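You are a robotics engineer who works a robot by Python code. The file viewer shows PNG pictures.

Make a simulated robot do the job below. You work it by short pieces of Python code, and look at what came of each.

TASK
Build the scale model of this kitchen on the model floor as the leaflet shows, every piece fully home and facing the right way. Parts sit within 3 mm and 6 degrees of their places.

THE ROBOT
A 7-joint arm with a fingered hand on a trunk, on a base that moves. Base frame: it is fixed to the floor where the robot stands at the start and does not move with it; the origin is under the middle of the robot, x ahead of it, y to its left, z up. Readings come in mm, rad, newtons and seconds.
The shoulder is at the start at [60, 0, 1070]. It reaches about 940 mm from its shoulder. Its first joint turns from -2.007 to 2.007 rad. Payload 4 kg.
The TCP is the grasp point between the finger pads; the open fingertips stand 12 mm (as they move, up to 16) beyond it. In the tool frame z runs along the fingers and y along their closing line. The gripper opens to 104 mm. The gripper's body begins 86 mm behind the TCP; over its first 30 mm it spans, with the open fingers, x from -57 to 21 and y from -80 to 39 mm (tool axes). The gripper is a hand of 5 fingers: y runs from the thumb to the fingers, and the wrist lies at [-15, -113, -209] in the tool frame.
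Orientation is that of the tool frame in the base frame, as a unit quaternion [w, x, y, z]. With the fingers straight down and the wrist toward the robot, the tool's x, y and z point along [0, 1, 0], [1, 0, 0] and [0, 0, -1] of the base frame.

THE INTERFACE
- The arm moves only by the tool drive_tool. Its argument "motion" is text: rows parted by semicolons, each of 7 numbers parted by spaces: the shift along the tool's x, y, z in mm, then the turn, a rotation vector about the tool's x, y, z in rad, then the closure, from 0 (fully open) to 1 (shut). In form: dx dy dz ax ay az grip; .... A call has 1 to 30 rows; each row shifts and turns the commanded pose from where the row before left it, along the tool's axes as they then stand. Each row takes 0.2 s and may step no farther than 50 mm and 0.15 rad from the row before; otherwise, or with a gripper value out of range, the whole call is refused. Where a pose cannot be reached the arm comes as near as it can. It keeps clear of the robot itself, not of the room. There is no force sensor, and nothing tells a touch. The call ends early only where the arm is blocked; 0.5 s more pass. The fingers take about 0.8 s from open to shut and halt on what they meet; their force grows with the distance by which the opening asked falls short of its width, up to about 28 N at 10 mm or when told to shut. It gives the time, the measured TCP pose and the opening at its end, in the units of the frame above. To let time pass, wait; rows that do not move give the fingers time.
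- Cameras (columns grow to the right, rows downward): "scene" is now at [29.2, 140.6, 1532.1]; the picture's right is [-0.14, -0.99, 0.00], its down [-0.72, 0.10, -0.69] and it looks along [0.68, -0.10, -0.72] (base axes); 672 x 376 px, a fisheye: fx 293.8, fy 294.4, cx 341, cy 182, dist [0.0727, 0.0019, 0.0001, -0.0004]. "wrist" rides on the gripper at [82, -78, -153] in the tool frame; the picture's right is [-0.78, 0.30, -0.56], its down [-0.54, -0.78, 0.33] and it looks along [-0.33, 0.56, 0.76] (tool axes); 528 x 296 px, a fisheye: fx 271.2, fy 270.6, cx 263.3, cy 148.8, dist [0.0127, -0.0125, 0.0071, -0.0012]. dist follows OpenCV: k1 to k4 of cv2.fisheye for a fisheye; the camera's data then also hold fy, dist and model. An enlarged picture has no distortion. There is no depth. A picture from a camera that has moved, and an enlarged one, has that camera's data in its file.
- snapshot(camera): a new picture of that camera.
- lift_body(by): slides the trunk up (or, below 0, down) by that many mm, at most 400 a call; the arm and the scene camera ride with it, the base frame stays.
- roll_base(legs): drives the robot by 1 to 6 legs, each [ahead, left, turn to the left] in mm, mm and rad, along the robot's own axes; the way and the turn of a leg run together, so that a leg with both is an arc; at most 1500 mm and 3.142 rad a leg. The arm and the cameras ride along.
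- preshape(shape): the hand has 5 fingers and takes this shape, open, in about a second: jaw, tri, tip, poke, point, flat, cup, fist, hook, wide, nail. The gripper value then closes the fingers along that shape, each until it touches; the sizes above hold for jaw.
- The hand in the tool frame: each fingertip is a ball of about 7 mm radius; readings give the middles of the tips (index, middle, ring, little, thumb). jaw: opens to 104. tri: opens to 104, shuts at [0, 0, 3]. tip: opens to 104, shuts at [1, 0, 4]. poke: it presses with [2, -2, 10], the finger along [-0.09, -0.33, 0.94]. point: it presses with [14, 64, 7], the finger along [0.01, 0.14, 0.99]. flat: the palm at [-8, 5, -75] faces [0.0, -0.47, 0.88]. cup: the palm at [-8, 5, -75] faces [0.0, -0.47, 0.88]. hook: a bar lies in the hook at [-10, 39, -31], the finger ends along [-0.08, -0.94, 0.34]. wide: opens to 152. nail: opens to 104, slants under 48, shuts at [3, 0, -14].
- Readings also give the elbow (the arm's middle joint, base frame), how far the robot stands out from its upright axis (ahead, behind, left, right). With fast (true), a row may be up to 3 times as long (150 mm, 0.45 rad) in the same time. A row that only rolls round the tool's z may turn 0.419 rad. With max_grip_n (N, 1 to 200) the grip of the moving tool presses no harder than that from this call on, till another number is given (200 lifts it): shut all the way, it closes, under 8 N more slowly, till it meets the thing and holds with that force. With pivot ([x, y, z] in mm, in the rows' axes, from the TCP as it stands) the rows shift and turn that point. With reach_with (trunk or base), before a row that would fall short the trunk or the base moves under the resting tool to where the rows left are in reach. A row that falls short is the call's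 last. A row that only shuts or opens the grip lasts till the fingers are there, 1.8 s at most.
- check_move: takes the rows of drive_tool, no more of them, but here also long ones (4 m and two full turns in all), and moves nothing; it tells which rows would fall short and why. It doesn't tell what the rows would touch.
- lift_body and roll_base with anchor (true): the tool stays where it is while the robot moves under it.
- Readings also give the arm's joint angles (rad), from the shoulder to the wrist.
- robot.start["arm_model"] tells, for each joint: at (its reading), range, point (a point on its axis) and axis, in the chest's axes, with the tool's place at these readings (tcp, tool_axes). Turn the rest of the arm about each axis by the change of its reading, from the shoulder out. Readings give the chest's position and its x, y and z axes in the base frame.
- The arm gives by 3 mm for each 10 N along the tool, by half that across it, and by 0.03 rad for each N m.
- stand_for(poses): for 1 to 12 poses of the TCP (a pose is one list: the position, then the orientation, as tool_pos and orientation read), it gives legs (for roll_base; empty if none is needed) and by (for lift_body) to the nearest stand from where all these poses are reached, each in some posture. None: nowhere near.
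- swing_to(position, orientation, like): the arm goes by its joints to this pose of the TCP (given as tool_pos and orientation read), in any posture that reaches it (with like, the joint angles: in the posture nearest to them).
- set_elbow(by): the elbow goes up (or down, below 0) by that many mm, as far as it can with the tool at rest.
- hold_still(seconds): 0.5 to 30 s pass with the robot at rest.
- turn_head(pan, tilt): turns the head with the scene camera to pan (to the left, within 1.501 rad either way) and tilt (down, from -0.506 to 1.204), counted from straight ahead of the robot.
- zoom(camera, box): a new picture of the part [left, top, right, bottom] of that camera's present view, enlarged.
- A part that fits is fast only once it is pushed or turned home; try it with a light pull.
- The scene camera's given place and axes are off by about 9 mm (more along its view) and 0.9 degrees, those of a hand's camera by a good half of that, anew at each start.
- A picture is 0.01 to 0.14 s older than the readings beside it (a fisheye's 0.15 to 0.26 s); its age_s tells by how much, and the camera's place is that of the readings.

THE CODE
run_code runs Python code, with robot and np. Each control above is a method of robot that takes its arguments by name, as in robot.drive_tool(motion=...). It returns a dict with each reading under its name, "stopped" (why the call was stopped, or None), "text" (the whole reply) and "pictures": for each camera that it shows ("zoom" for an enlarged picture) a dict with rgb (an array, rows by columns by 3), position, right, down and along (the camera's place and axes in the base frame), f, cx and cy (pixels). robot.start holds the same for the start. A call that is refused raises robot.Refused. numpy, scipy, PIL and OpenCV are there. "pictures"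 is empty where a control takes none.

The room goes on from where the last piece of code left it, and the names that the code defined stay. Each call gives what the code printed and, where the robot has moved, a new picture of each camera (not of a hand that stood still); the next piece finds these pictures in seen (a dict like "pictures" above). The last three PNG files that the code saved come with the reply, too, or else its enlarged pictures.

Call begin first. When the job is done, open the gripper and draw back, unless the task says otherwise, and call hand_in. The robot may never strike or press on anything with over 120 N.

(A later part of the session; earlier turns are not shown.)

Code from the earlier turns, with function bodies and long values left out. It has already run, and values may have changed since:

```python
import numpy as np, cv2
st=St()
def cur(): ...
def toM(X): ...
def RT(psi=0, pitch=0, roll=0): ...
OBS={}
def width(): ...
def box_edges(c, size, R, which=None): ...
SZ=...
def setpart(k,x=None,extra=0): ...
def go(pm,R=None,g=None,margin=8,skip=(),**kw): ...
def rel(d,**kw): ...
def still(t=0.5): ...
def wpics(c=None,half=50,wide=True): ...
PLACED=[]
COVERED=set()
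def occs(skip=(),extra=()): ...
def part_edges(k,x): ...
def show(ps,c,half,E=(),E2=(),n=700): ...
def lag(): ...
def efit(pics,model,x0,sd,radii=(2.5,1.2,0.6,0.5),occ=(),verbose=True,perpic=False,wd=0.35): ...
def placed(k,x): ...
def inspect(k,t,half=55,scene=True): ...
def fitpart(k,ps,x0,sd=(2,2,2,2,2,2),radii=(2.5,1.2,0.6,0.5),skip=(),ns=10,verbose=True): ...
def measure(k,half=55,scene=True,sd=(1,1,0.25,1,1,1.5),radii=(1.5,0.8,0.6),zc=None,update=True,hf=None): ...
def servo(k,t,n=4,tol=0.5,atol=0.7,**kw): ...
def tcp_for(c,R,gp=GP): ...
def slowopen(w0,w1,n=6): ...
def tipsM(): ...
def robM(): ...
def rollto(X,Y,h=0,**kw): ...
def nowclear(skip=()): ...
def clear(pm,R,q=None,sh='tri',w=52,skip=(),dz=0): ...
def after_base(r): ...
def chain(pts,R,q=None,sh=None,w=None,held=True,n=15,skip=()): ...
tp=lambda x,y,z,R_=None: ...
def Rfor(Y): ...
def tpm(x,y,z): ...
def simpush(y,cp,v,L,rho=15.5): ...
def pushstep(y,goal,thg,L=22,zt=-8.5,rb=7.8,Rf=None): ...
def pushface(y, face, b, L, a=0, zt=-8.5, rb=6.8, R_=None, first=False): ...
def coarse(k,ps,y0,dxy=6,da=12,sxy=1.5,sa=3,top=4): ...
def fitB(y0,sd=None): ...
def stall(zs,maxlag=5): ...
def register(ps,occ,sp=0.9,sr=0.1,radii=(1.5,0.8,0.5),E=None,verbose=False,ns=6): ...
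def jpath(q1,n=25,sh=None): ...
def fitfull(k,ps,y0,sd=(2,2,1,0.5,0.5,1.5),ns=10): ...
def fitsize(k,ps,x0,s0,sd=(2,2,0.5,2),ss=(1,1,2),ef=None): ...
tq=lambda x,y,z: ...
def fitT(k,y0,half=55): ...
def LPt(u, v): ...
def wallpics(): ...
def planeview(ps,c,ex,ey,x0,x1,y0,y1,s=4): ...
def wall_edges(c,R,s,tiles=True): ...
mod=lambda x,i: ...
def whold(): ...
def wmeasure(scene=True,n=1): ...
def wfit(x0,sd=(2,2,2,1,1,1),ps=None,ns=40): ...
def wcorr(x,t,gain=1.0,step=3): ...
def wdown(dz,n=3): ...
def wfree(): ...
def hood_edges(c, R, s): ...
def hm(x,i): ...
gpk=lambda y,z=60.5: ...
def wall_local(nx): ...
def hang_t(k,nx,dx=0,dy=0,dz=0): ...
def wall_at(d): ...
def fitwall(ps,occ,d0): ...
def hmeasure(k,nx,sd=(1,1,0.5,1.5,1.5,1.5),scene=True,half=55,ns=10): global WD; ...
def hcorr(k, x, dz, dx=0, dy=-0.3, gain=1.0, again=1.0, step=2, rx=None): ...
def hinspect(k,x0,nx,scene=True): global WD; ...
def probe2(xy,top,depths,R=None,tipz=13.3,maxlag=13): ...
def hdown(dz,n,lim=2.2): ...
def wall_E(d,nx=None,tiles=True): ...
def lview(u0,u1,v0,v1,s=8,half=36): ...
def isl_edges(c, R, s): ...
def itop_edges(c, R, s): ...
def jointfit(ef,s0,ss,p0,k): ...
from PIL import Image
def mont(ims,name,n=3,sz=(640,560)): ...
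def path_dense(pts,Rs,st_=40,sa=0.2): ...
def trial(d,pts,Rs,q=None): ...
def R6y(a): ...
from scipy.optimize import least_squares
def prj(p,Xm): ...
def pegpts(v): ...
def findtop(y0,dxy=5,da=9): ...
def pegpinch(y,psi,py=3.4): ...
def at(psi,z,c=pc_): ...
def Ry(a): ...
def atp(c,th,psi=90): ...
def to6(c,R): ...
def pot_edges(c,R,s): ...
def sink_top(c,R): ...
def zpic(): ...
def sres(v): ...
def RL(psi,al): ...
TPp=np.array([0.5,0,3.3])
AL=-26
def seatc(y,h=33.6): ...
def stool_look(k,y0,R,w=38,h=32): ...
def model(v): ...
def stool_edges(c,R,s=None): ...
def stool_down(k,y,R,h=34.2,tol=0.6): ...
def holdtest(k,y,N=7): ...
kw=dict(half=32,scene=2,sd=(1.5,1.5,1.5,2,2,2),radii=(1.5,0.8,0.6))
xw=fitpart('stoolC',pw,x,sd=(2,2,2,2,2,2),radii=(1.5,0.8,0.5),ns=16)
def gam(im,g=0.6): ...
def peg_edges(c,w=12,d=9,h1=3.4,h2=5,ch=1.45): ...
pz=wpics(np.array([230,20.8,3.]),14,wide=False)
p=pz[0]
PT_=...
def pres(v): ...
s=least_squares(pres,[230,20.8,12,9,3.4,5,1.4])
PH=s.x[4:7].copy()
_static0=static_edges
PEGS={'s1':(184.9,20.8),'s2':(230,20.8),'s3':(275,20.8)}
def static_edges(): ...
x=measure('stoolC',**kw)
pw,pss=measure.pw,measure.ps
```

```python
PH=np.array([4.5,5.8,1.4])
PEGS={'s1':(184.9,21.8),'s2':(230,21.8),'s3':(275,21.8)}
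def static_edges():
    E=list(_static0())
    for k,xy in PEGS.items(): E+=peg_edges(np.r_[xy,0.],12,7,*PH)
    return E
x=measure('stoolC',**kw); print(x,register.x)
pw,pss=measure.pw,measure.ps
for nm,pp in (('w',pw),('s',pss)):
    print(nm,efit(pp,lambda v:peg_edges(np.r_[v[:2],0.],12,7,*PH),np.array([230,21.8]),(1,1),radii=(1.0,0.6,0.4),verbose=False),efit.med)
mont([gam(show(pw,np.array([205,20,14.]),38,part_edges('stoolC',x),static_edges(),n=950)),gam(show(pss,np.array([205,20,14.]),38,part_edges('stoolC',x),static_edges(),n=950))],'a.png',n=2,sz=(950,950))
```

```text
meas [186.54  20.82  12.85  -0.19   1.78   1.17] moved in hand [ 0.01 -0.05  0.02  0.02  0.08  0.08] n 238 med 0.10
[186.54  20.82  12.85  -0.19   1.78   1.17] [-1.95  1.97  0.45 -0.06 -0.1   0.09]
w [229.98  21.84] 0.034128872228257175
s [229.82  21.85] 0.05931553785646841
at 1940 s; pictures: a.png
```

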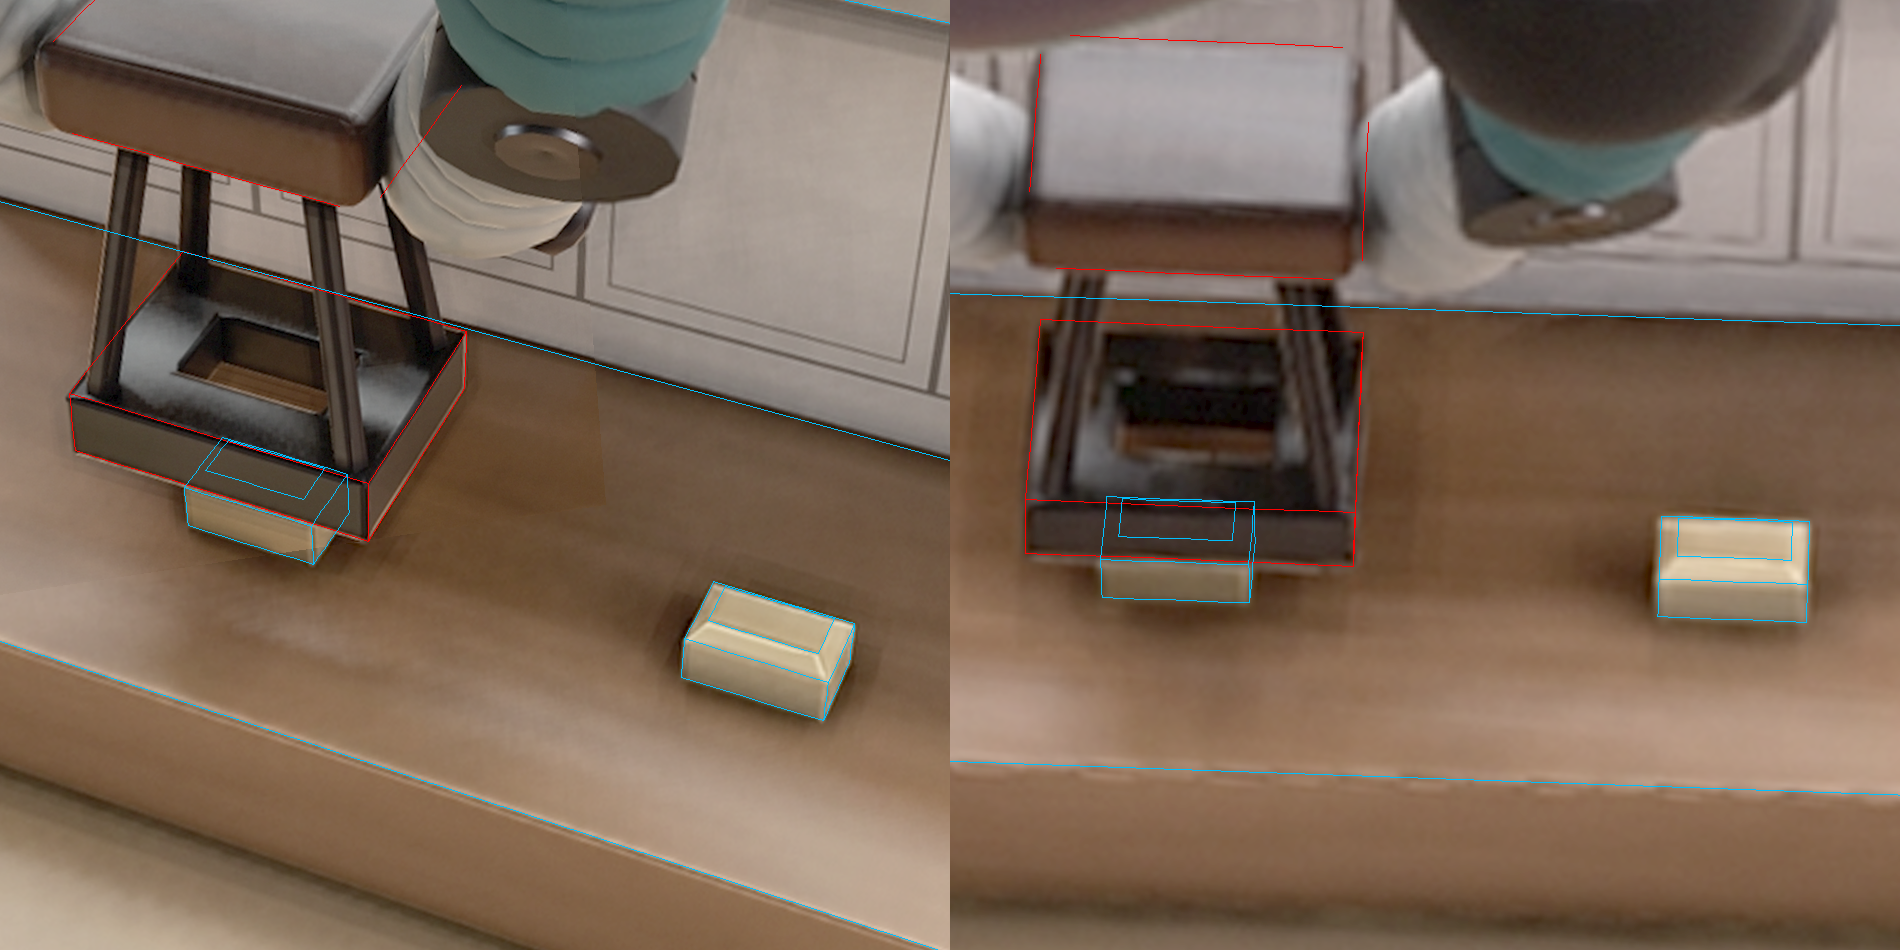

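```python
t=np.array([184.9,21.8,0.1,0,0,0.])
kw=dict(half=32,scene=2,sd=(0.8,0.8,0.6,1.5,1.5,1.5),radii=(1.5,0.8,0.6))
def look2(k,x,c=None,half=30):
    c=x[:3]+[0,0,14] if c is None else c
    mont([gam(show(measure.pw,c,half,part_edges(k,x),static_edges(),n=800)),gam(show(measure.ps,c,half,part_edges(k,x),static_edges(),n=800))],'a.png',n=2,sz=(800,800))
x=servo('stoolC',t+[0,0,7.5,0,0,0],n=5,tol=0.45,atol=1.6,**kw); print(x-t,lag(),width()); look2('stoolC',x)
```

```text
meas [186.12  21.59   6.84  -0.76   2.19   1.03] moved in hand [-0.31  0.16 -0.52 -0.7   0.63  0.05] n 236 med 0.13
   err [ 1.22 -0.21 -0.76 -0.76  2.19  1.03] lag [ 1.38 -0.43  1.02]
meas [185.71  22.57   7.33   0.61  -1.48   3.14] moved in hand [ 0.97  0.89  0.95  0.93 -1.79  2.79] n 232 med 0.13
   err [ 0.81  0.77 -0.27  0.61 -1.48  3.14] lag [ 1.41 -1.6  -0.21]
meas [184.87  21.6    6.93  -0.42  -0.14  -0.71] moved in hand [-0.18 -0.73 -0.31 -0.95  0.51 -1.41] n 253 med 0.13
   err [-0.03 -0.2  -0.67 -0.42 -0.14 -0.71] lag [ 1.25 -1.57 -0.54]
[-0.03 -0.2   6.83 -0.42 -0.14 -0.71] [ 1.25 -1.57 -0.54] 22.1
at 1944 s; pictures: scene, wrist, a.png
```

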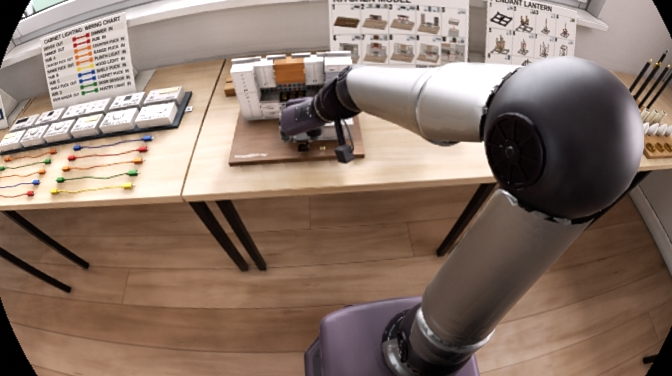

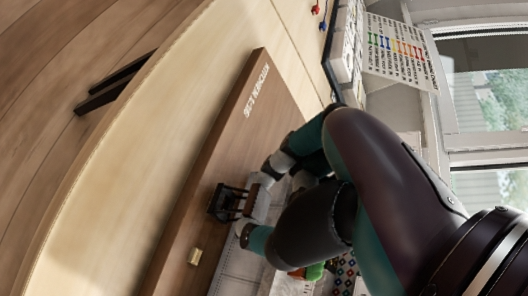

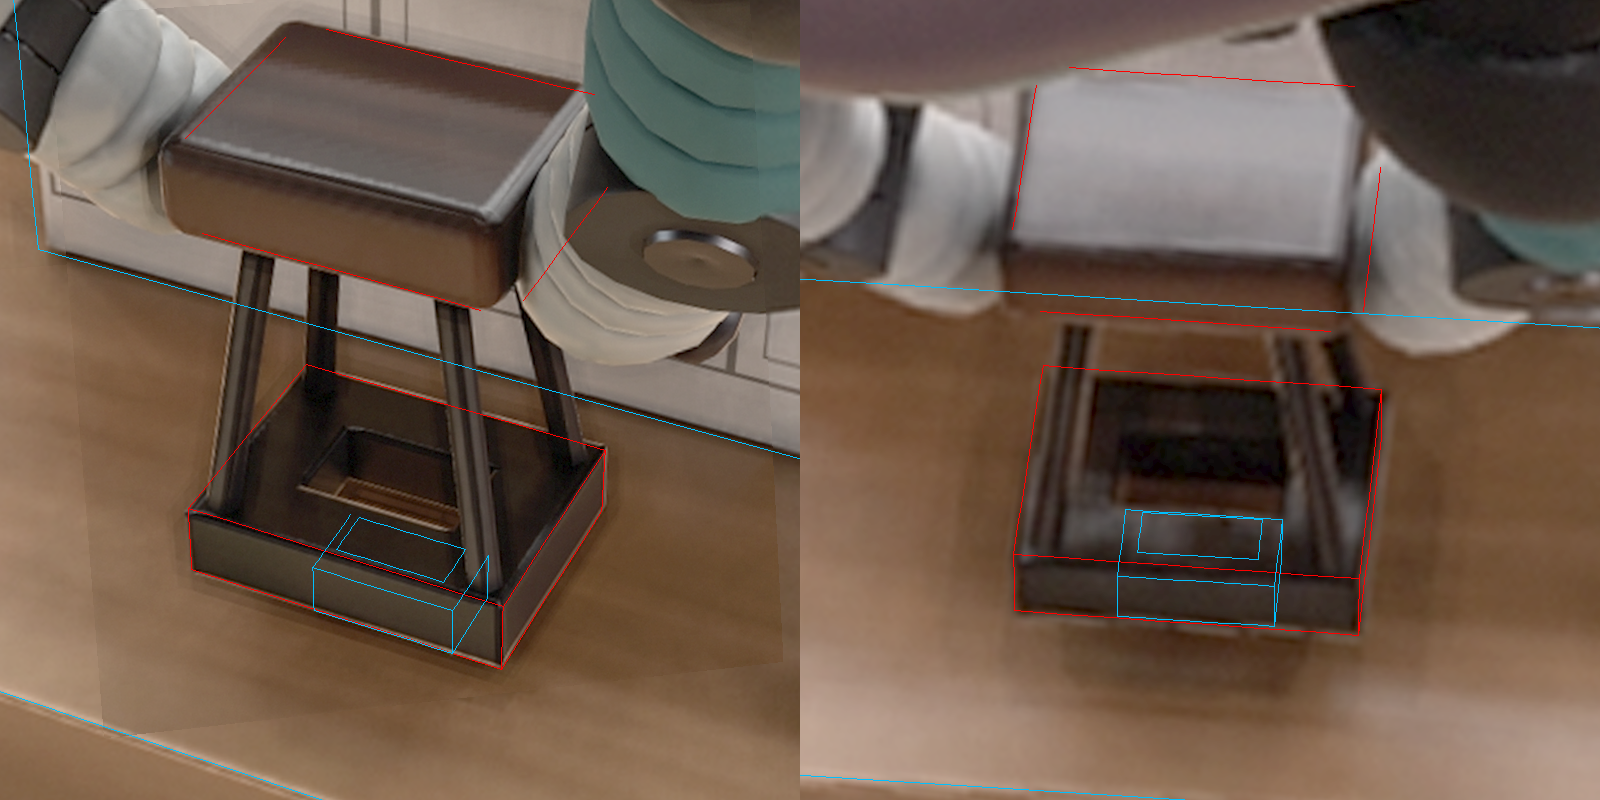

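```python
def lower_stool(k,t,steps=(-2,-1.5,-1.5,-1.5,-1.2)):
    for dz in steps:
        rel([0,0,dz],quiet=True,chk=False,step=2); still()
        x=measure(k,**kw); print('   ',x-t,lag(),width())
        if lag()[2]>2.2 or x[2]-t[2]<0.4 or np.abs(x[3:5]).max()>7: break
    look2(k,x); return x
x=lower_stool('stoolC',t)
```

```text
meas [185.31  20.96   5.41  -0.2    0.4   -0.62] moved in hand [ 0.01 -0.2   0.24  0.22  0.53  0.11] n 253 med 0.15
    [ 0.41 -0.84  5.31 -0.2   0.4  -0.62] [ 1.88 -1.53  0.96] 22.0
meas [184.37  21.06   3.74   0.91   1.01  -1.68] moved in hand [-0.66  0.53 -0.4   1.09  0.65 -1.04] n 257 med 0.12
    [-0.53 -0.74  3.64  0.91  1.01 -1.68] [ 0.61 -0.47  1.26] 21.7
meas [184.64  22.5    1.83   3.86   1.24  -1.37] moved in hand [0.09 1.57 0.2  2.96 0.2  0.26] n 253 med 0.08
    [-0.26  0.7   1.73  3.86  1.24 -1.37] [ 1.66 -1.99 -1.24] 21.7
meas [184.67  22.42   1.04   2.39   1.43  -1.38] moved in hand [-0.19 -0.88 -0.04 -1.49  0.17 -0.01] n 256 med 0.09
    [-0.23  0.62  0.94  2.39  1.43 -1.38] [ 0.7  -1.32  1.56] 21.7
meas [184.52  22.01  -0.1    1.04   1.44  -1.08] moved in hand [ 0.07 -1.06  0.15 -1.32  0.02  0.29] n 259 med 0.14
    [-0.38  0.21 -0.2   1.04  1.44 -1.08] [ 0.21  0.77 -0.24] 21.9
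at 1949 s; pictures: scene, wrist, a.png
```

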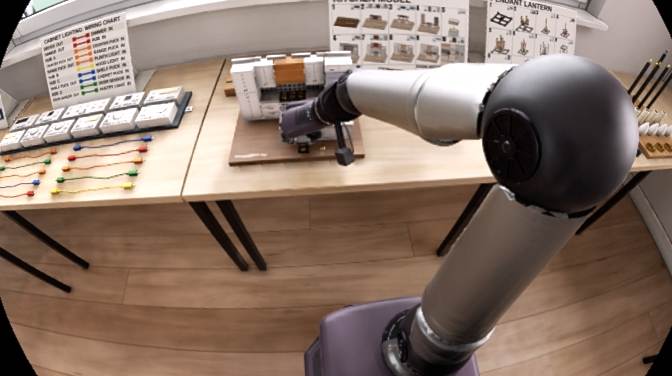

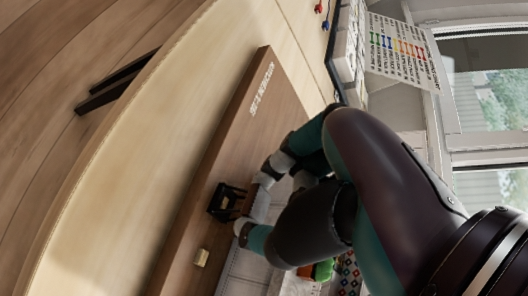

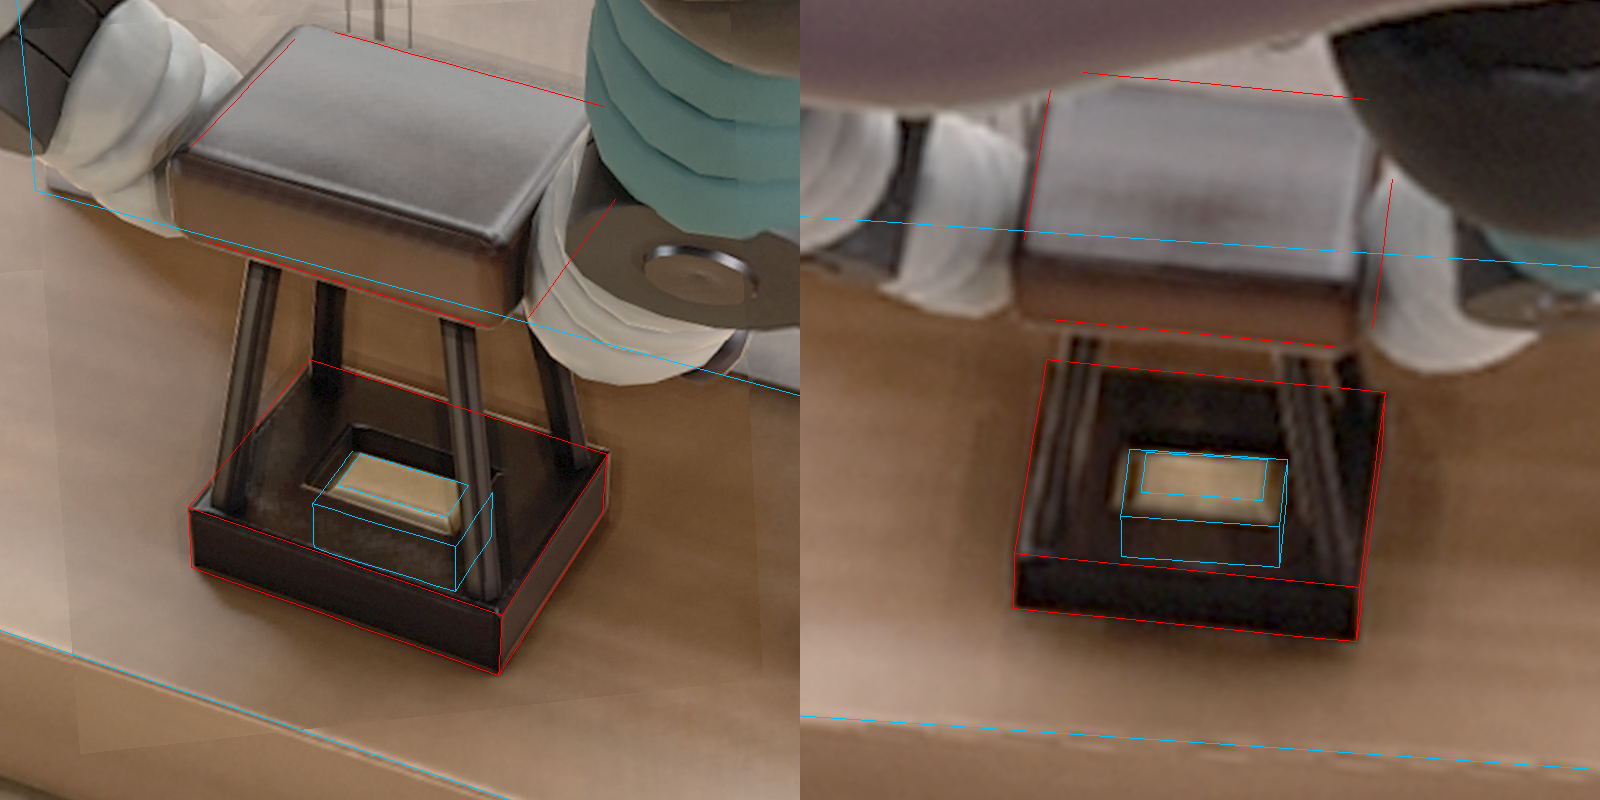

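```python
rel([0,0,-0.8],quiet=True,chk=False,step=2); still(); print(lag())
slowopen(21,33,n=6); st.hold=None
print(tipsM()[[0,4]])
rel([0,-10,22],step=5,quiet=True); still()
x=inspect('stoolC',t,half=28); print(x)
```

```text
[1.42 0.25 0.56]
[[162.02  22.32  34.19]
 [209.56  19.7   34.71]]
fit stoolC [184.78  22.36  -0.71   0.02  -0.13  -1.69] n 441 med 0.10 score 2.17
   off [-0.12  0.56 -0.81  0.02 -0.13 -1.69]
[184.78  22.36  -0.71   0.02  -0.13  -1.69]
at 1955 s; pictures: scene, wrist, a.png
```

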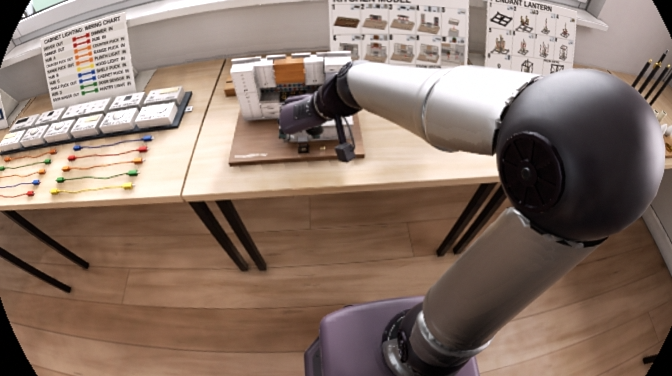

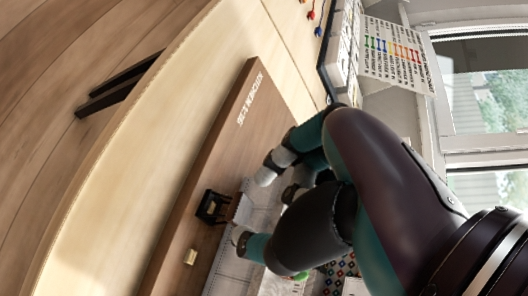

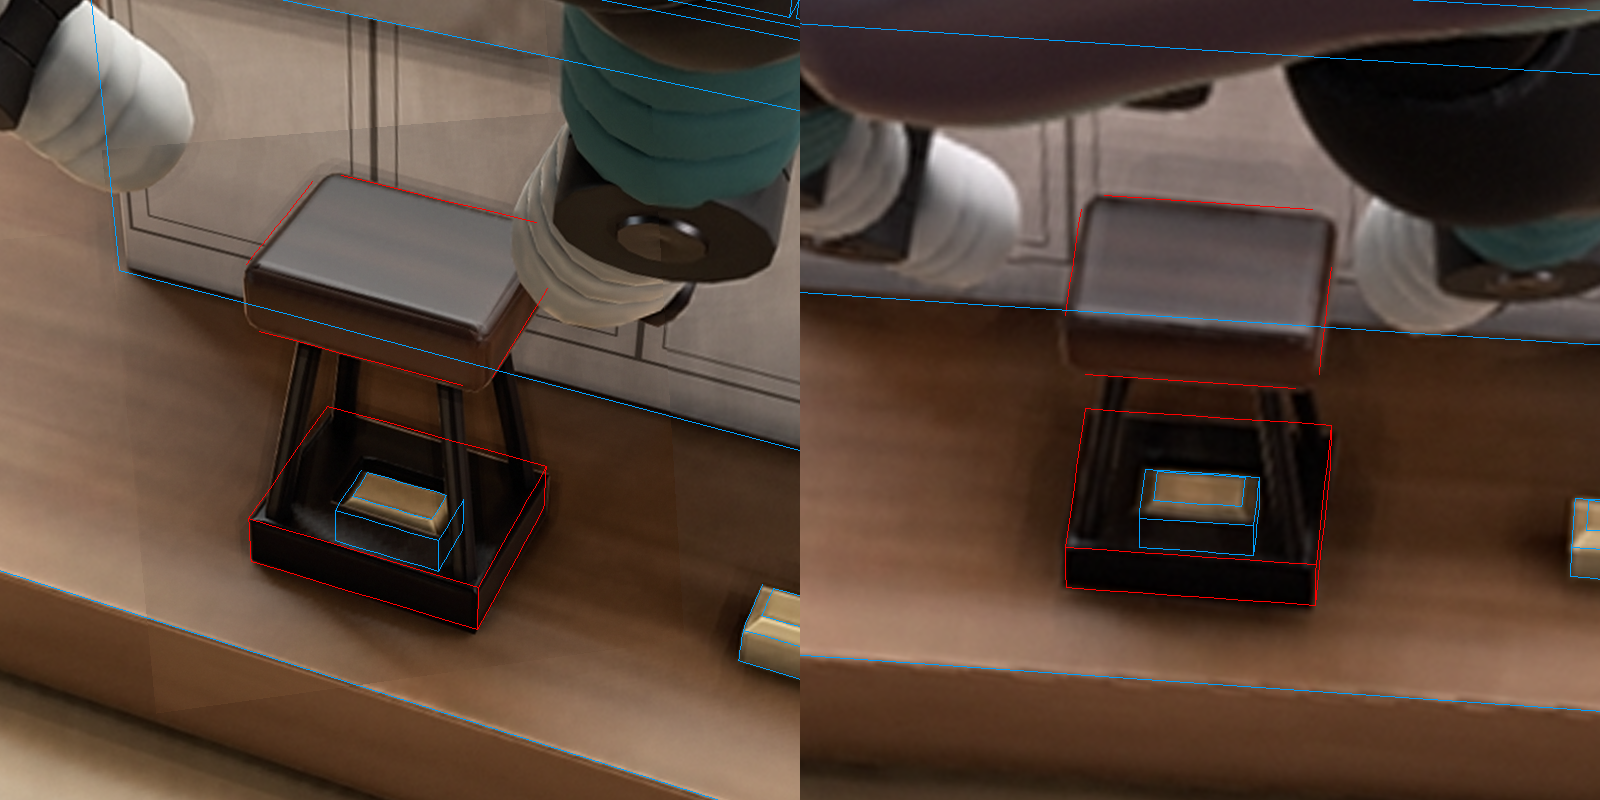

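```python
placed('stoolC',np.array([184.8,21.9,0.1,0,0,-1.5])); PLACED.remove('stoolC')
go([200,-30,130],RL(90,AL),quiet=True,margin=5)
go([300,-20,200],RT(0,0,0))
print(OBS['stoolA'][:2],OBS['stoolB'][:2],OBS['holder'][:2],OBS['wall'][:2],OBS['leaflet'],OBS['upB'][:2],OBS['rail'][:2],OBS['standplate'][:2],OBS['strut'][:2])
def cands(c,psis,als,pitches=(0,),k='stoolA',sh='tip',w=32):
    for psi in psis:
        for al in als:
            R=RL(psi,al); p=tcp_for(np.array(c,float),R,gp=TPp)
            print(psi,al,[(round(float(a),1),b,c_) for a,b,c_ in clear(p,R,sh=sh,w=w,skip=(k,'table'))[:3]])
cands([118,252,16.2],(55,-125),(-30,-15,0,15,30))
cands([215,378,16.2],(-45,45,135,-135),(-26,0,26),k='stoolB')
```

```text
Traceback (most recent call last):
  File "code333", line 3, in <module>
    go([300,-20,200],RT(0,0,0))
    ~~^^^^^^^^^^^^^^^^^^^^^^^^^
RuntimeError: not moved: would fall short: row 4 (row 4: the arm would meet the robot's body; short by 15.0 mm and 0.209 rad; another posture of the arm reaches the last pose; with reach_with the robot looks for a place from which the rows are in reach)
fingertips at the last pose, as now bent (base frame): [[632.0, -157.0, 933.0], [608.0, -173.0, 984.0], [609.0, -189.0, 993.0], [611.0, -200.0, 999.0], [587.0, -169.0, 934.0]]
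at 1956 s; pictures: scene, wrist
```

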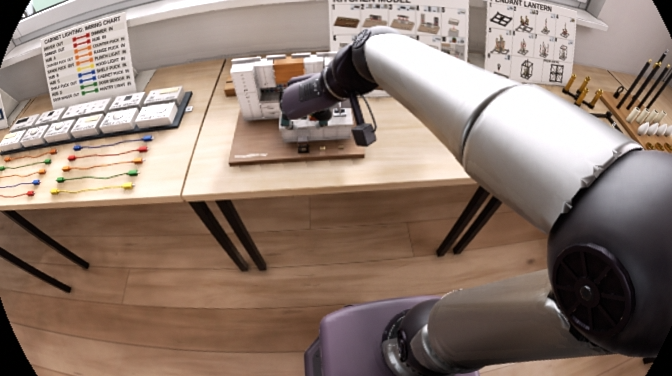

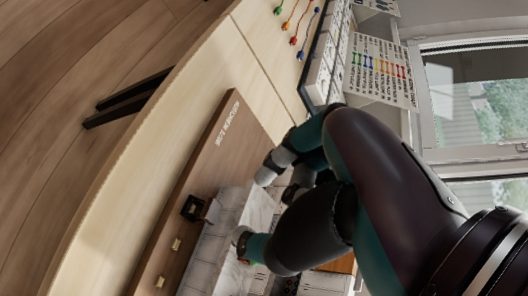

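```python
after_base(robot.lift_body(by=200))
go([260,30,260],RL(45,-10),quiet=True); go([300,40,240],RT(0,0,0))
print(OBS['stoolA'][:2],OBS['stoolB'][:2],OBS['holder'][:2],OBS['wall'][:2],OBS['leaflet'],OBS['upB'][:2],OBS['rail'][:2],OBS['standplate'][:2],OBS['strut'][:2])
def cands(c,psis,als,pitches=(0,),k='stoolA',sh='tip',w=32):
    for psi in psis:
        for al in als:
            R=RL(psi,al); p=tcp_for(np.array(c,float),R,gp=TPp)
            print(psi,al,[(round(float(a),1),b,c_) for a,b,c_ in clear(p,R,sh=sh,w=w,skip=(k,'table'))[:3]])
cands([118,252,16.2],(55,-125),(-30,-15,0,15,30))
cands([215,378,16.2],(-45,45,135,-135),(-26,0,26),k='stoolB')
```

```text
base [ 377.98 -483.64    0.73] chest [ 378.53 -484.3   269.13] tcp [200.48 -30.66 330.33] w 33.1
at [299.6  39.8 241.2] err [-0.4 -0.2  1.2] rot [-0.1  0.1  0.1] w 33.1 q [-0.36  0.14 -0.21  1.93 -0.17  0.45  0.3 ]
(array([118., 252.,   2.]), array([14., 12., 20.])) (array([215., 378.,   2.]), array([14., 12., 20.])) (array([ 55., 333.,  -3.]), array([126. ,  42.5,  15. ])) (array([164.36, 185.86,  78.22]), array([145.  ,   2.95,  87.4 ])) (array([477.  , 313.2 , 115.25]), array([211.5 ,   2.5 , 153.29]), array([[ 1.  , -0.  ,  0.  ],
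       [ 0.  ,  0.86,  0.51],
       [-0.  , -0.51,  0.86]])) (array([ 98.9, 172.6, 122.4]), array([23. ,  9.9, 34. ])) (array([165. , 193.5,  12. ]), array([155.,   5.,  12.])) (array([477., 332., -17.]), array([212.  ,  99.  ,   1.25])) (array([351., 330.,  20.]), array([ 2., 90., 38.]))
55 -30 [(-40.6, 'wrist', 'hood'), (-19.8, 'wrist', 'upB'), (-19.7, 'palm', 'wall')]
55 -15 [(-24.9, 'wrist', 'wall'), (-17.0, 'wrist', 'hood'), (-5.8, 'palm', 'wall')]
55 0 [(2.8, 'wrist', 'wall'), (5.6, 'cam', 'hood'), (9.5, 'cam', 'wall')]
55 15 [(8.6, 'cam', 'wall'), (16.2, 'cam', 'hood'), (17.4, 'fing', 'holder')]
55 30 [(10.7, 'curl', 'holder'), (15.0, 'fing', 'holder'), (15.0, 'wrist', 'leaflet')]
-125 -30 [(14.0, 'thumb', 'holder'), (32.5, 'fing', 'rail'), (34.1, 'fing', 'floor')]
-125 -15 [(17.0, 'thumb', 'holder'), (17.3, 'palm', 'wall'), (18.9, 'curl', 'wall')]
-125 0 [(-1.6, 'palm', 'wall'), (3.0, 'curl', 'wall'), (4.6, 'palm', 'upB')]
-125 15 [(-15.8, 'palm', 'wall'), (-10.6, 'curl', 'wall'), (-10.5, 'palm', 'upB')]
-125 30 [(-16.6, 'palm', 'wall'), (-14.3, 'curl', 'ctA'), (-12.8, 'curl', 'wall')]
-45 -26 [(9.2, 'thumb', 'holder'), (38.6, 'fing', 'standplate'), (46.4, 'curl', 'holder')]
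-45 0 [(11.5, 'thumb', 'holder'), (22.7, 'palm', 'leaflet'), (38.5, 'fing', 'standplate')]
-45 26 [(-7.3, 'palm', 'leaflet'), (10.0, 'wrist', 'wall'), (12.2, 'thumb', 'holder')]
45 -26 [(0.8, 'cam', 'wall'), (7.0, 'cam', 'hood'), (16.3, 'fing', 'holder')]
45 0 [(-30.8, 'wrist', 'leaflet'), (3.1, 'palm', 'leaflet'), (17.7, 'fing', 'holder')]
45 26 [(-31.6, 'wrist', 'leaflet'), (-14.1, 'wrist', 'strut2'), (-12.5, 'cam', 'leaflet')]
135 -26 [(-17.8, 'cam', 'leaflet'), (-15.4, 'wrist', 'leaflet'), (-8.7, 'cam', 'strut2')]
135 0 [(-6.0, 'cam', 'leaflet'), (2.5, 'wrist', 'sill'), (10.1, 'cam', 'strut2')]
135 26 [(-55.8, 'wrist', 'sill'), (-9.0, 'wrist', 'roomwall'), (9.4, 'fing', 'holder')]
-135 -26 [(-42.2, 'wrist', 'sill'), (-11.6, 'cam', 'roomwall'), (11.4, 'cam', 'sill')]
-135 0 [(-13.4, 'cam', 'sill'), (16.9, 'thumb', 'holder'), (23.8, 'wrist', 'sill')]
-135 26 [(14.6, 'curl', 'holder'), (15.2, 'thumb', 'holder'), (38.8, 'fing', 'standplate')]
at 1963 s; pictures: scene, wrist
```

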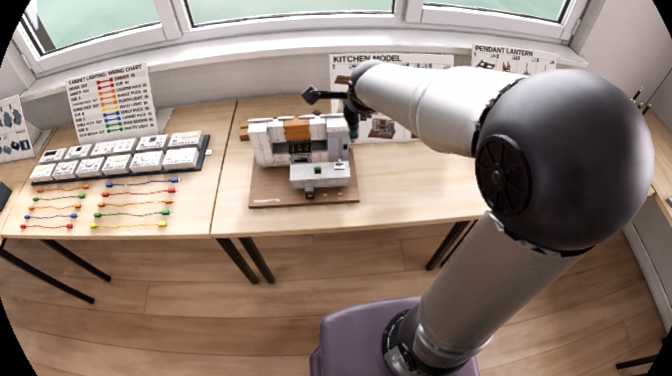

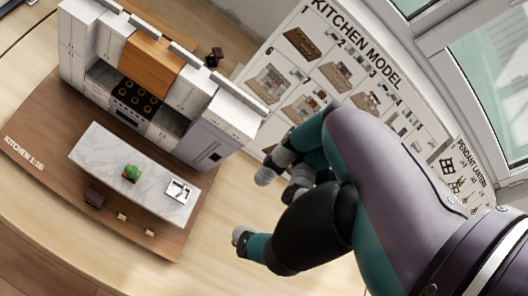

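```python
after_base(robot.lift_body(by=258))
rollto(250,-300,0)
rollto(250,-190,0)
print(robM(),toM(cur()[0]),nowclear())
RA=RL(-125,-25); RB=RL(-45,0)
pA=tcp_for(np.array([118,252,16.2]),RA,gp=TPp); pB=tcp_for(np.array([215,378,16.2]),RB,gp=TPp)
chain([[190,330,330],pB+[0,0,230],pB+[0,0,100],pB],[RT(-20,0,0),RB,RB,RB],held=False,skip=('stoolB',))
chain([[190,330,330],[150,300,260],pA+[0,20,200],pA+[0,10,100],pA],[RT(-20,0,0),RL(-80,-10),RA,RA,RA],held=False,skip=('stoolA',))
```

```text
base [ 377.98 -483.64    0.73] chest [ 378.17 -483.69  527.23] tcp [299.38  39.44 497.93] w 33.1
base [ 255.02 -304.91   -0.18] chest [ 253.78 -302.93  528.73] tcp [181.15 223.66 498.53] w 33.1
base [ 248.61 -189.24   -0.53] chest [ 249.09 -186.99  527.63] tcp [178.29 339.43 497.93] w 33.1
[ 248.61 -189.24   -0.53] [178.29 339.43 497.93] [(211.3, 'fing', 'window'), (218.5, 'palm', 'window'), (221.7, 'curl', 'window')]
[215.35 377.65 249.5 ] e 0.000 [(24.2, 'fing', 'leaflet'), (42.2, 'curl', 'leaflet'), (63.3, 'thumb', 'leaflet')] held None q [-0.84  1.02 -0.77  1.81  0.14  0.22  1.1 ]
[215.35 377.65 119.5 ] e 0.000 [(-13.3, 'palm', 'leaflet'), (-8.9, 'curl', 'leaflet'), (16.8, 'fing', 'leaflet')] held None q [-0.78  1.36 -0.67  1.66  0.23  0.08  1.21]
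[215.35 377.65  19.5 ] e 0.000 [(-7.0, 'palm', 'leaflet'), (6.6, 'curl', 'leaflet'), (11.1, 'thumb', 'holder')] held None q [-0.78  1.64 -0.66  1.46  0.3   0.05  1.3 ]
[150. 300. 260.] e 0.001 [(97.0, 'fing', 'leaflet'), (127.3, 'curl', 'leaflet'), (127.9, 'palm', 'leaflet')] held None q [-0.93  1.01 -0.66  1.61 -0.04  0.97  1.8 ]
[118.54 272.77 219.4 ] e 0.000 [(78.5, 'fing', 'wall'), (88.8, 'fing', 'hood'), (89.9, 'fing', 'upB')] held None q [-0.64  1.22 -0.53  1.25  0.35  1.55  2.11]
[118.54 262.77 119.4 ] e 0.000 [(44.5, 'curl', 'wall'), (51.9, 'curl', 'upB'), (52.1, 'fing', 'wall')] held None q [-0.62  1.43 -0.48  1.15  0.4   1.43  2.14]
[118.54 252.77  19.4 ] e 0.000 [(14.8, 'thumb', 'holder'), (26.6, 'fing', 'table'), (27.5, 'thumb', 'table')] held None q [-0.58  1.67 -0.44  0.95  0.44  1.37  2.19]
at 1970 s; pictures: scene, wrist
```

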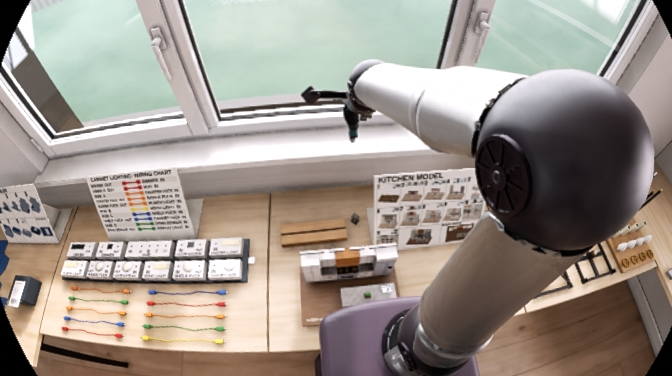

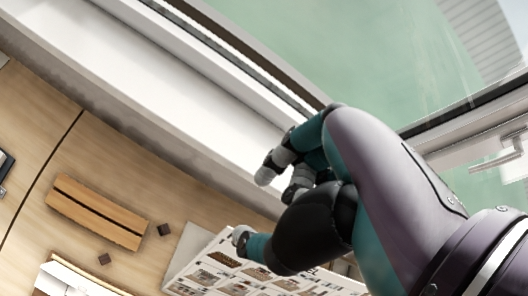

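```python
go([190,330,330],RT(-20,0,0),quiet=True); still()
cA=np.array([118,252,0.]); cB=np.array([215,378,0.])
V1=wpics(np.array([cA,cB]),34,wide=True)
register(V1,occs(skip=('stoolA','stoolB')),sp=2,sr=0.3,radii=(3,1.5,0.8,0.5),verbose=True)
go([150,300,260],RL(-80,-10),quiet=True); still()
V2=wpics(np.array([cA,cB]),34,wide=True)
go(pA+[0,20,200],RA); still()
V3=wpics(np.array([cA,cB]),34,wide=True)
ims=[]
for V in (V1,V2,V3): ims+=[show(V,cA,45,n=600)]
for V in (V1,V2,V3): ims+=[show(V,cB,45,n=600)]
mont(ims,'a.png',n=3,sz=(600,600))
```

```text
reg [ 0.32 -0.   -0.06 -0.02 -0.06 -0.12] n 7 med 0.07 score 2.17
at [117.9 272.3 219.3] err [-0.7 -0.5 -0.1] rot [-0.4 -0.2  0.1] w 33.1 q [-0.69  1.24 -0.61  1.25  0.41  1.56  2.06]
at 1978 s; pictures: scene, wrist, a.png
```

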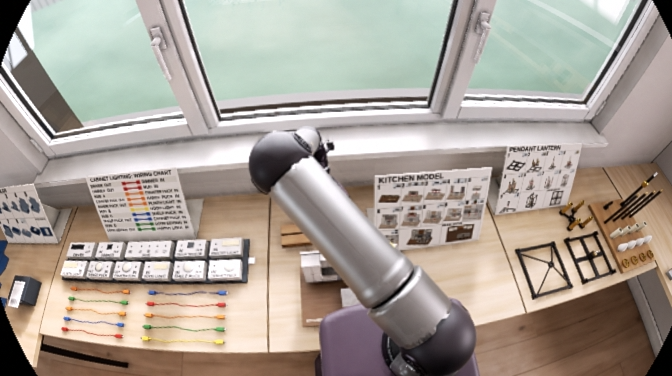

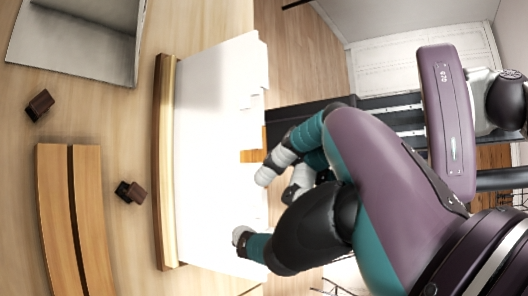

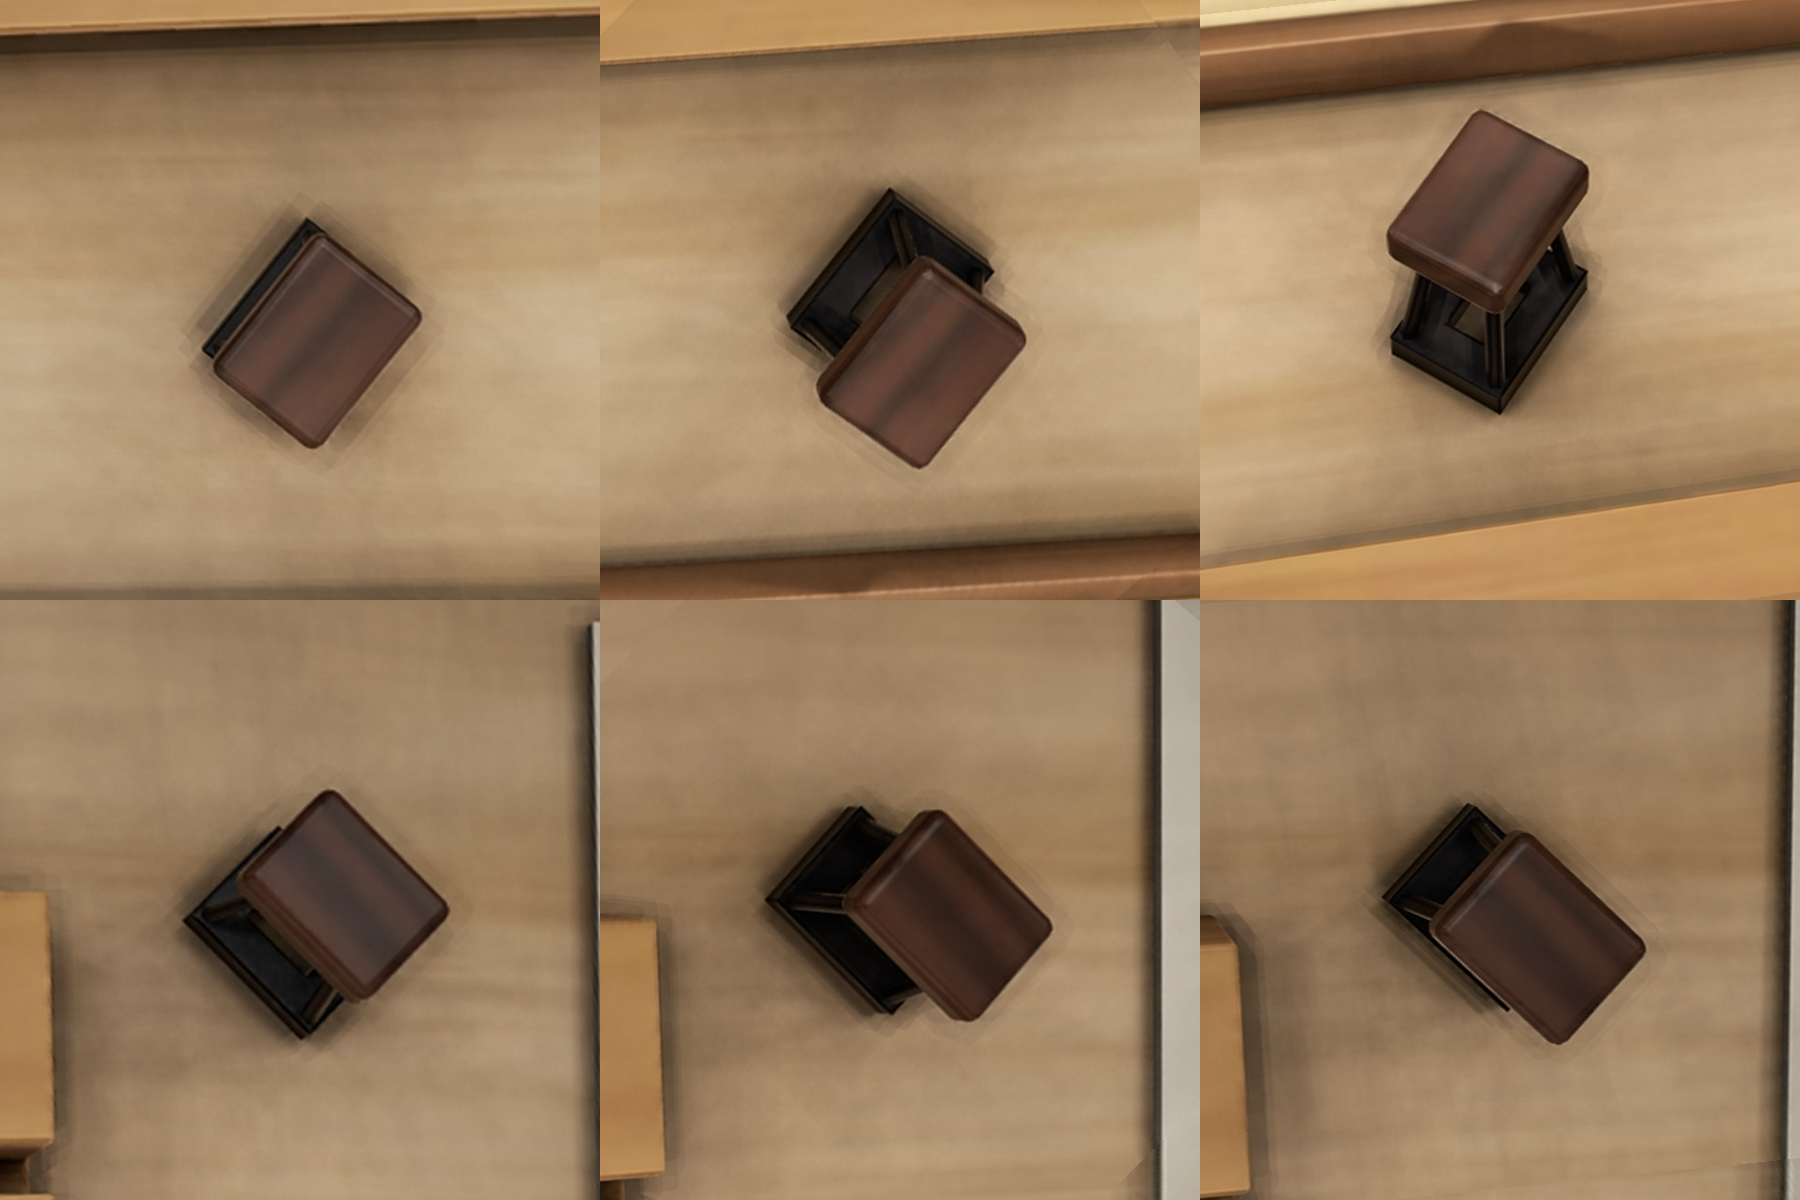

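```python
stool_edges.sil=('tB','tR','bF','bL')
y=coarse('stoolA',V3[-2:-1],np.array([118,251,-18,0,0,-128.]),dxy=5,da=9)
y=fitpart('stoolA',V3[-2:-1],y,sd=(2,2,0.02,0,0,2))
setpart('stoolA',[*y[:3],y[5],*SZ['stoolA']])
RA=RL(y[5],-25); pA=tcp_for(seatc(y),RA,gp=TPp)
chain([pA+[0,10,100],pA+[0,0,32],pA],[RA]*3,held=False,skip=('stoolA','table'),w=33)
go(pA+[0,10,100],RA,step=25)
y=stool_look('stoolA',y,RA,w=32); print(y,nowclear(skip=('stoolA','table')))
```

```text
fit stoolA [ 118.83  246.17  -18.      0.      0.   -128.81] n 137 med 0.09 score 2.74
[119.42 246.91  50.8 ] e 0.000 [(23.3, 'curl', 'wall'), (23.6, 'palm', 'wall'), (29.4, 'curl', 'hood')] held None q [-0.62  1.59 -0.51  1.08  0.54  1.38  2.16]
[119.42 246.91  18.8 ] e 0.000 [(17.6, 'thumb', 'holder'), (23.1, 'curl', 'wall'), (23.4, 'palm', 'wall')] held None q [-0.6   1.68 -0.5   0.98  0.55  1.38  2.18]
at [118.6 255.8 120.5] err [-0.8 -1.1  1.7] rot [-0.2 -0.   0.2] w 33.1 q [-0.64  1.44 -0.54  1.19  0.5   1.44  2.13]
at [120.6 244.2  53.5] err [ 1.2 -2.7  2.7] rot [-0.2 -0.   0.2] w 33.1 q [-0.62  1.58 -0.5   1.09  0.52  1.37  2.16]
fit stoolA [ 120.29  248.54  -18.      0.      0.   -128.66] n 142 med 0.10 score 2.13
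[ 120.29  248.54  -18.      0.      0.   -128.66] [(20.8, 'curl', 'wall'), (21.1, 'palm', 'wall'), (26.9, 'curl', 'hood')]
at 1981 s; pictures: scene, wrist, a.png
```

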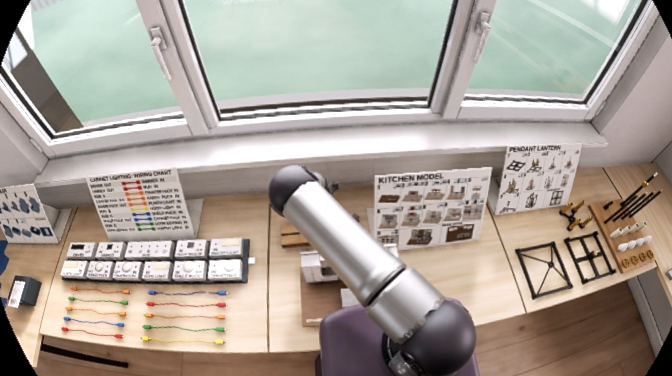

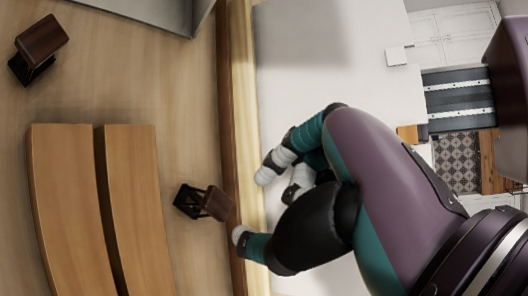

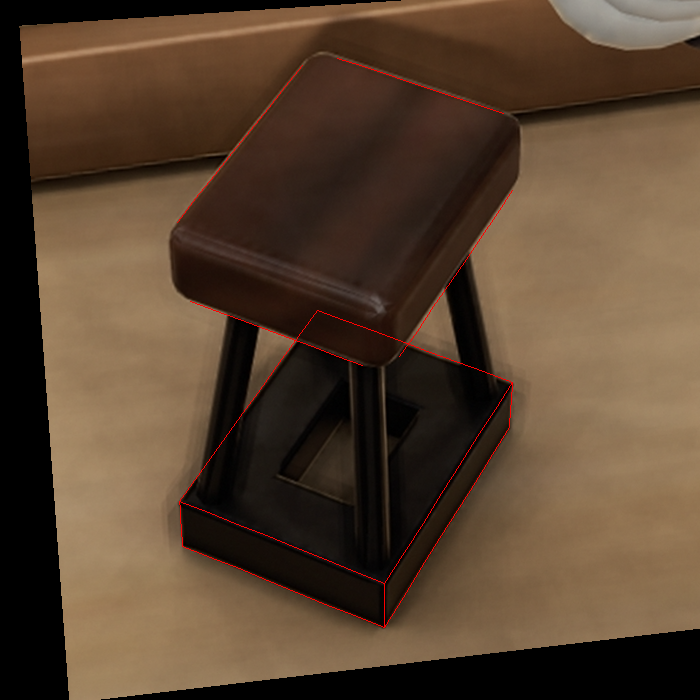

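```python
RA=RL(y[5],-25); pA=tcp_for(seatc(y),RA,gp=TPp)
for park,psi in [((480,90),-40),((480,90),-90),((520,110),-60)]:
    print(park,psi)
    Rp=RL(psi,-25)
    chain([pA,pA+[0,10,100],[150,270,250],[380,250,260],[park[0],park[1]+20,240],[park[0],park[1],120],[*park,19]],[RA,RA,RA,RL(-100,-25),Rp,Rp,Rp],held=False,skip=('stoolA','table'),w=20)
```

```text
(480, 90) -40
[120.88 259.28 118.8 ] e 0.000 [(27.0, 'curl', 'wall'), (27.3, 'palm', 'wall'), (28.2, 'thumb', 'holder')] held None q [-0.63  1.44 -0.54  1.17  0.49  1.44  2.13]
[150. 270. 250.] e 0.000 [(45.8, 'curl', 'wall'), (50.4, 'fing', 'wall'), (54.8, 'curl', 'upB')] held None q [-0.65  1.17 -0.63  1.33  0.39  1.57  2.05]
[380. 250. 260.] e 0.000 [(91.9, 'thumb', 'leaflet'), (98.3, 'cam', 'leaflet'), (99.2, 'fing', 'wall')] held None q [-0.47  1.08 -0.75  1.64  0.03  1.04  1.46]
[480. 110. 240.] e 0.000 [(61.2, 'wrist', 'chest'), (63.0, 'fore', 'chest'), (94.8, 'cam', 'leaflet')] held None q [-0.55  1.26 -0.99  2.44 -0.34 -0.54  1.05]
[480.  90. 120.] e 0.000 [(44.1, 'wrist', 'chest'), (45.9, 'fore', 'chest'), (55.8, 'cam', 'top')] held None q [-0.56  1.69 -0.73  2.27  0.02 -0.66  1.11]
[480.  90.  19.] e 0.000 [(1.7, 'cam', 'fridge'), (1.8, 'cam', 'top'), (37.8, 'cam', 'wall')] held None q [-0.6   1.94 -0.61  2.01  0.23 -0.58  1.12]
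(480, 90) -90
[120.88 259.28 118.8 ] e 0.000 [(27.0, 'curl', 'wall'), (27.3, 'palm', 'wall'), (28.2, 'thumb', 'holder')] held None q [-0.63  1.44 -0.54  1.17  0.49  1.44  2.13]
[150. 270. 250.] e 0.000 [(45.8, 'curl', 'wall'), (50.4, 'fing', 'wall'), (54.8, 'curl', 'upB')] held None q [-0.65  1.17 -0.63  1.33  0.39  1.57  2.05]
[380. 250. 260.] e 0.000 [(91.9, 'thumb', 'leaflet'), (98.3, 'cam', 'leaflet'), (99.2, 'fing', 'wall')] held None q [-0.47  1.08 -0.75  1.64  0.03  1.04  1.46]
[480. 110. 240.] e 0.000 [(93.6, 'cam', 'leaflet'), (112.4, 'thumb', 'wall'), (115.3, 'thumb', 'leaflet')] held None q [-0.36  1.04 -0.82  2.11 -0.1   0.42  1.29]
[480.  90. 120.] e 0.000 [(94.0, 'cam', 'wall'), (96.7, 'cam', 'strut2'), (98.0, 'cam', 'leaflet')] held None q [-0.29  1.39 -0.66  2.    0.01  0.23  1.42]
[480.  90.  19.] e 0.000 [(39.5, 'wrist', 'wall'), (41.6, 'fore', 'wall'), (44.8, 'wrist', 'top')] held None q [-0.27  1.67 -0.58  1.77  0.07  0.22  1.52]
(520, 110) -60
[120.88 259.28 118.8 ] e 0.000 [(27.0, 'curl', 'wall'), (27.3, 'palm', 'wall'), (28.2, 'thumb', 'holder')] held None q [-0.63  1.44 -0.54  1.17  0.49  1.44  2.13]
[150. 270. 250.] e 0.000 [(45.8, 'curl', 'wall'), (50.4, 'fing', 'wall'), (54.8, 'curl', 'upB')] held None q [-0.65  1.17 -0.63  1.33  0.39  1.57  2.05]
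[380. 250. 260.] e 0.000 [(91.9, 'thumb', 'leaflet'), (98.3, 'cam', 'leaflet'), (99.2, 'fing', 'wall')] held None q [-0.47  1.08 -0.75  1.64  0.03  1.04  1.46]
[520. 130. 240.] e 0.000 [(94.1, 'cam', 'leaflet'), (114.3, 'thumb', 'leaflet'), (115.6, 'thumb', 'wall')] held None q [-0.37  1.11 -0.91  2.22 -0.32 -0.09  1.11]
[520. 110. 120.] e 0.000 [(68.0, 'cam', 'wall'), (76.5, 'cam', 'top'), (92.0, 'cam', 'fridge')] held None q [-0.36  1.54 -0.77  2.09 -0.11 -0.27  1.24]
[520. 110.  19.] e 0.000 [(41.3, 'cam', 'wall'), (41.8, 'cam', 'fridge'), (42.0, 'cam', 'top')] held None q [-0.38  1.83 -0.69  1.86  0.03 -0.23  1.32]
at 1981 s; pictures: none, as the robot has not moved
```

```python
y=stool_down('stoolA',y,RA)
x=holdtest('stoolA',y)
```

```text
down at [121.28 251.26  20.83] lag [ 0.89 -1.68  1.47]
tips off [0.29 1.9  1.44] y [ 119.81  247.93  -18.04    0.      0.   -128.95]
tips off [-1.82  1.31 -0.96] y [ 120.4   247.06  -17.35    0.      0.   -129.05]
tips off [-0.48 -0.73 -0.28] y [ 119.63  248.54  -17.92    0.      0.   -128.91]
w 18.4 [[1.3, 14.4, 4.0], [-8.4, -3.0, -56.7], [-24.4, -6.2, -64.4], [-36.1, -6.8, -69.0], [0.5, -14.5, 1.8]]
fit stoolA [ 119.83  248.3   -18.     -1.19    0.76 -127.03] n 121 med 0.09 score 2.06
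[ 119.83  248.3   -18.     -1.19    0.76 -127.03] [[ 11.32  -8.94  32.69]
 [-11.14   9.25  34.95]]
18.4 [-0.09 -0.86 -0.1 ]
fit stoolA [ 120.08  247.92  -12.22   -3.28    0.77 -127.6 ] n 121 med 0.08 score 2.30
[ 120.08  247.92  -12.22   -3.28    0.77 -127.6 ] 18.4 [1.3, 14.4, 4.0] [0.5, -14.5, 1.8]
fit stoolA [ 120.52  247.5   -12.83    0.04    0.76 -128.88] n 117 med 0.09 score 2.22
[ 120.52  247.5   -12.83    0.04    0.76 -128.88] 15.4 [1.3, 14.4, 4.0] [1.0, -15.4, 3.9]
fit stoolA [ 119.71  247.33  -12.77   -0.61    0.47 -127.12] n 116 med 0.08 score 2.34
[ 119.71  247.33  -12.77   -0.61    0.47 -127.12] 15.6 [1.3, 14.4, 4.0] [0.0, -15.3, 3.7]
at 2001 s; pictures: scene, wrist, a.png
```

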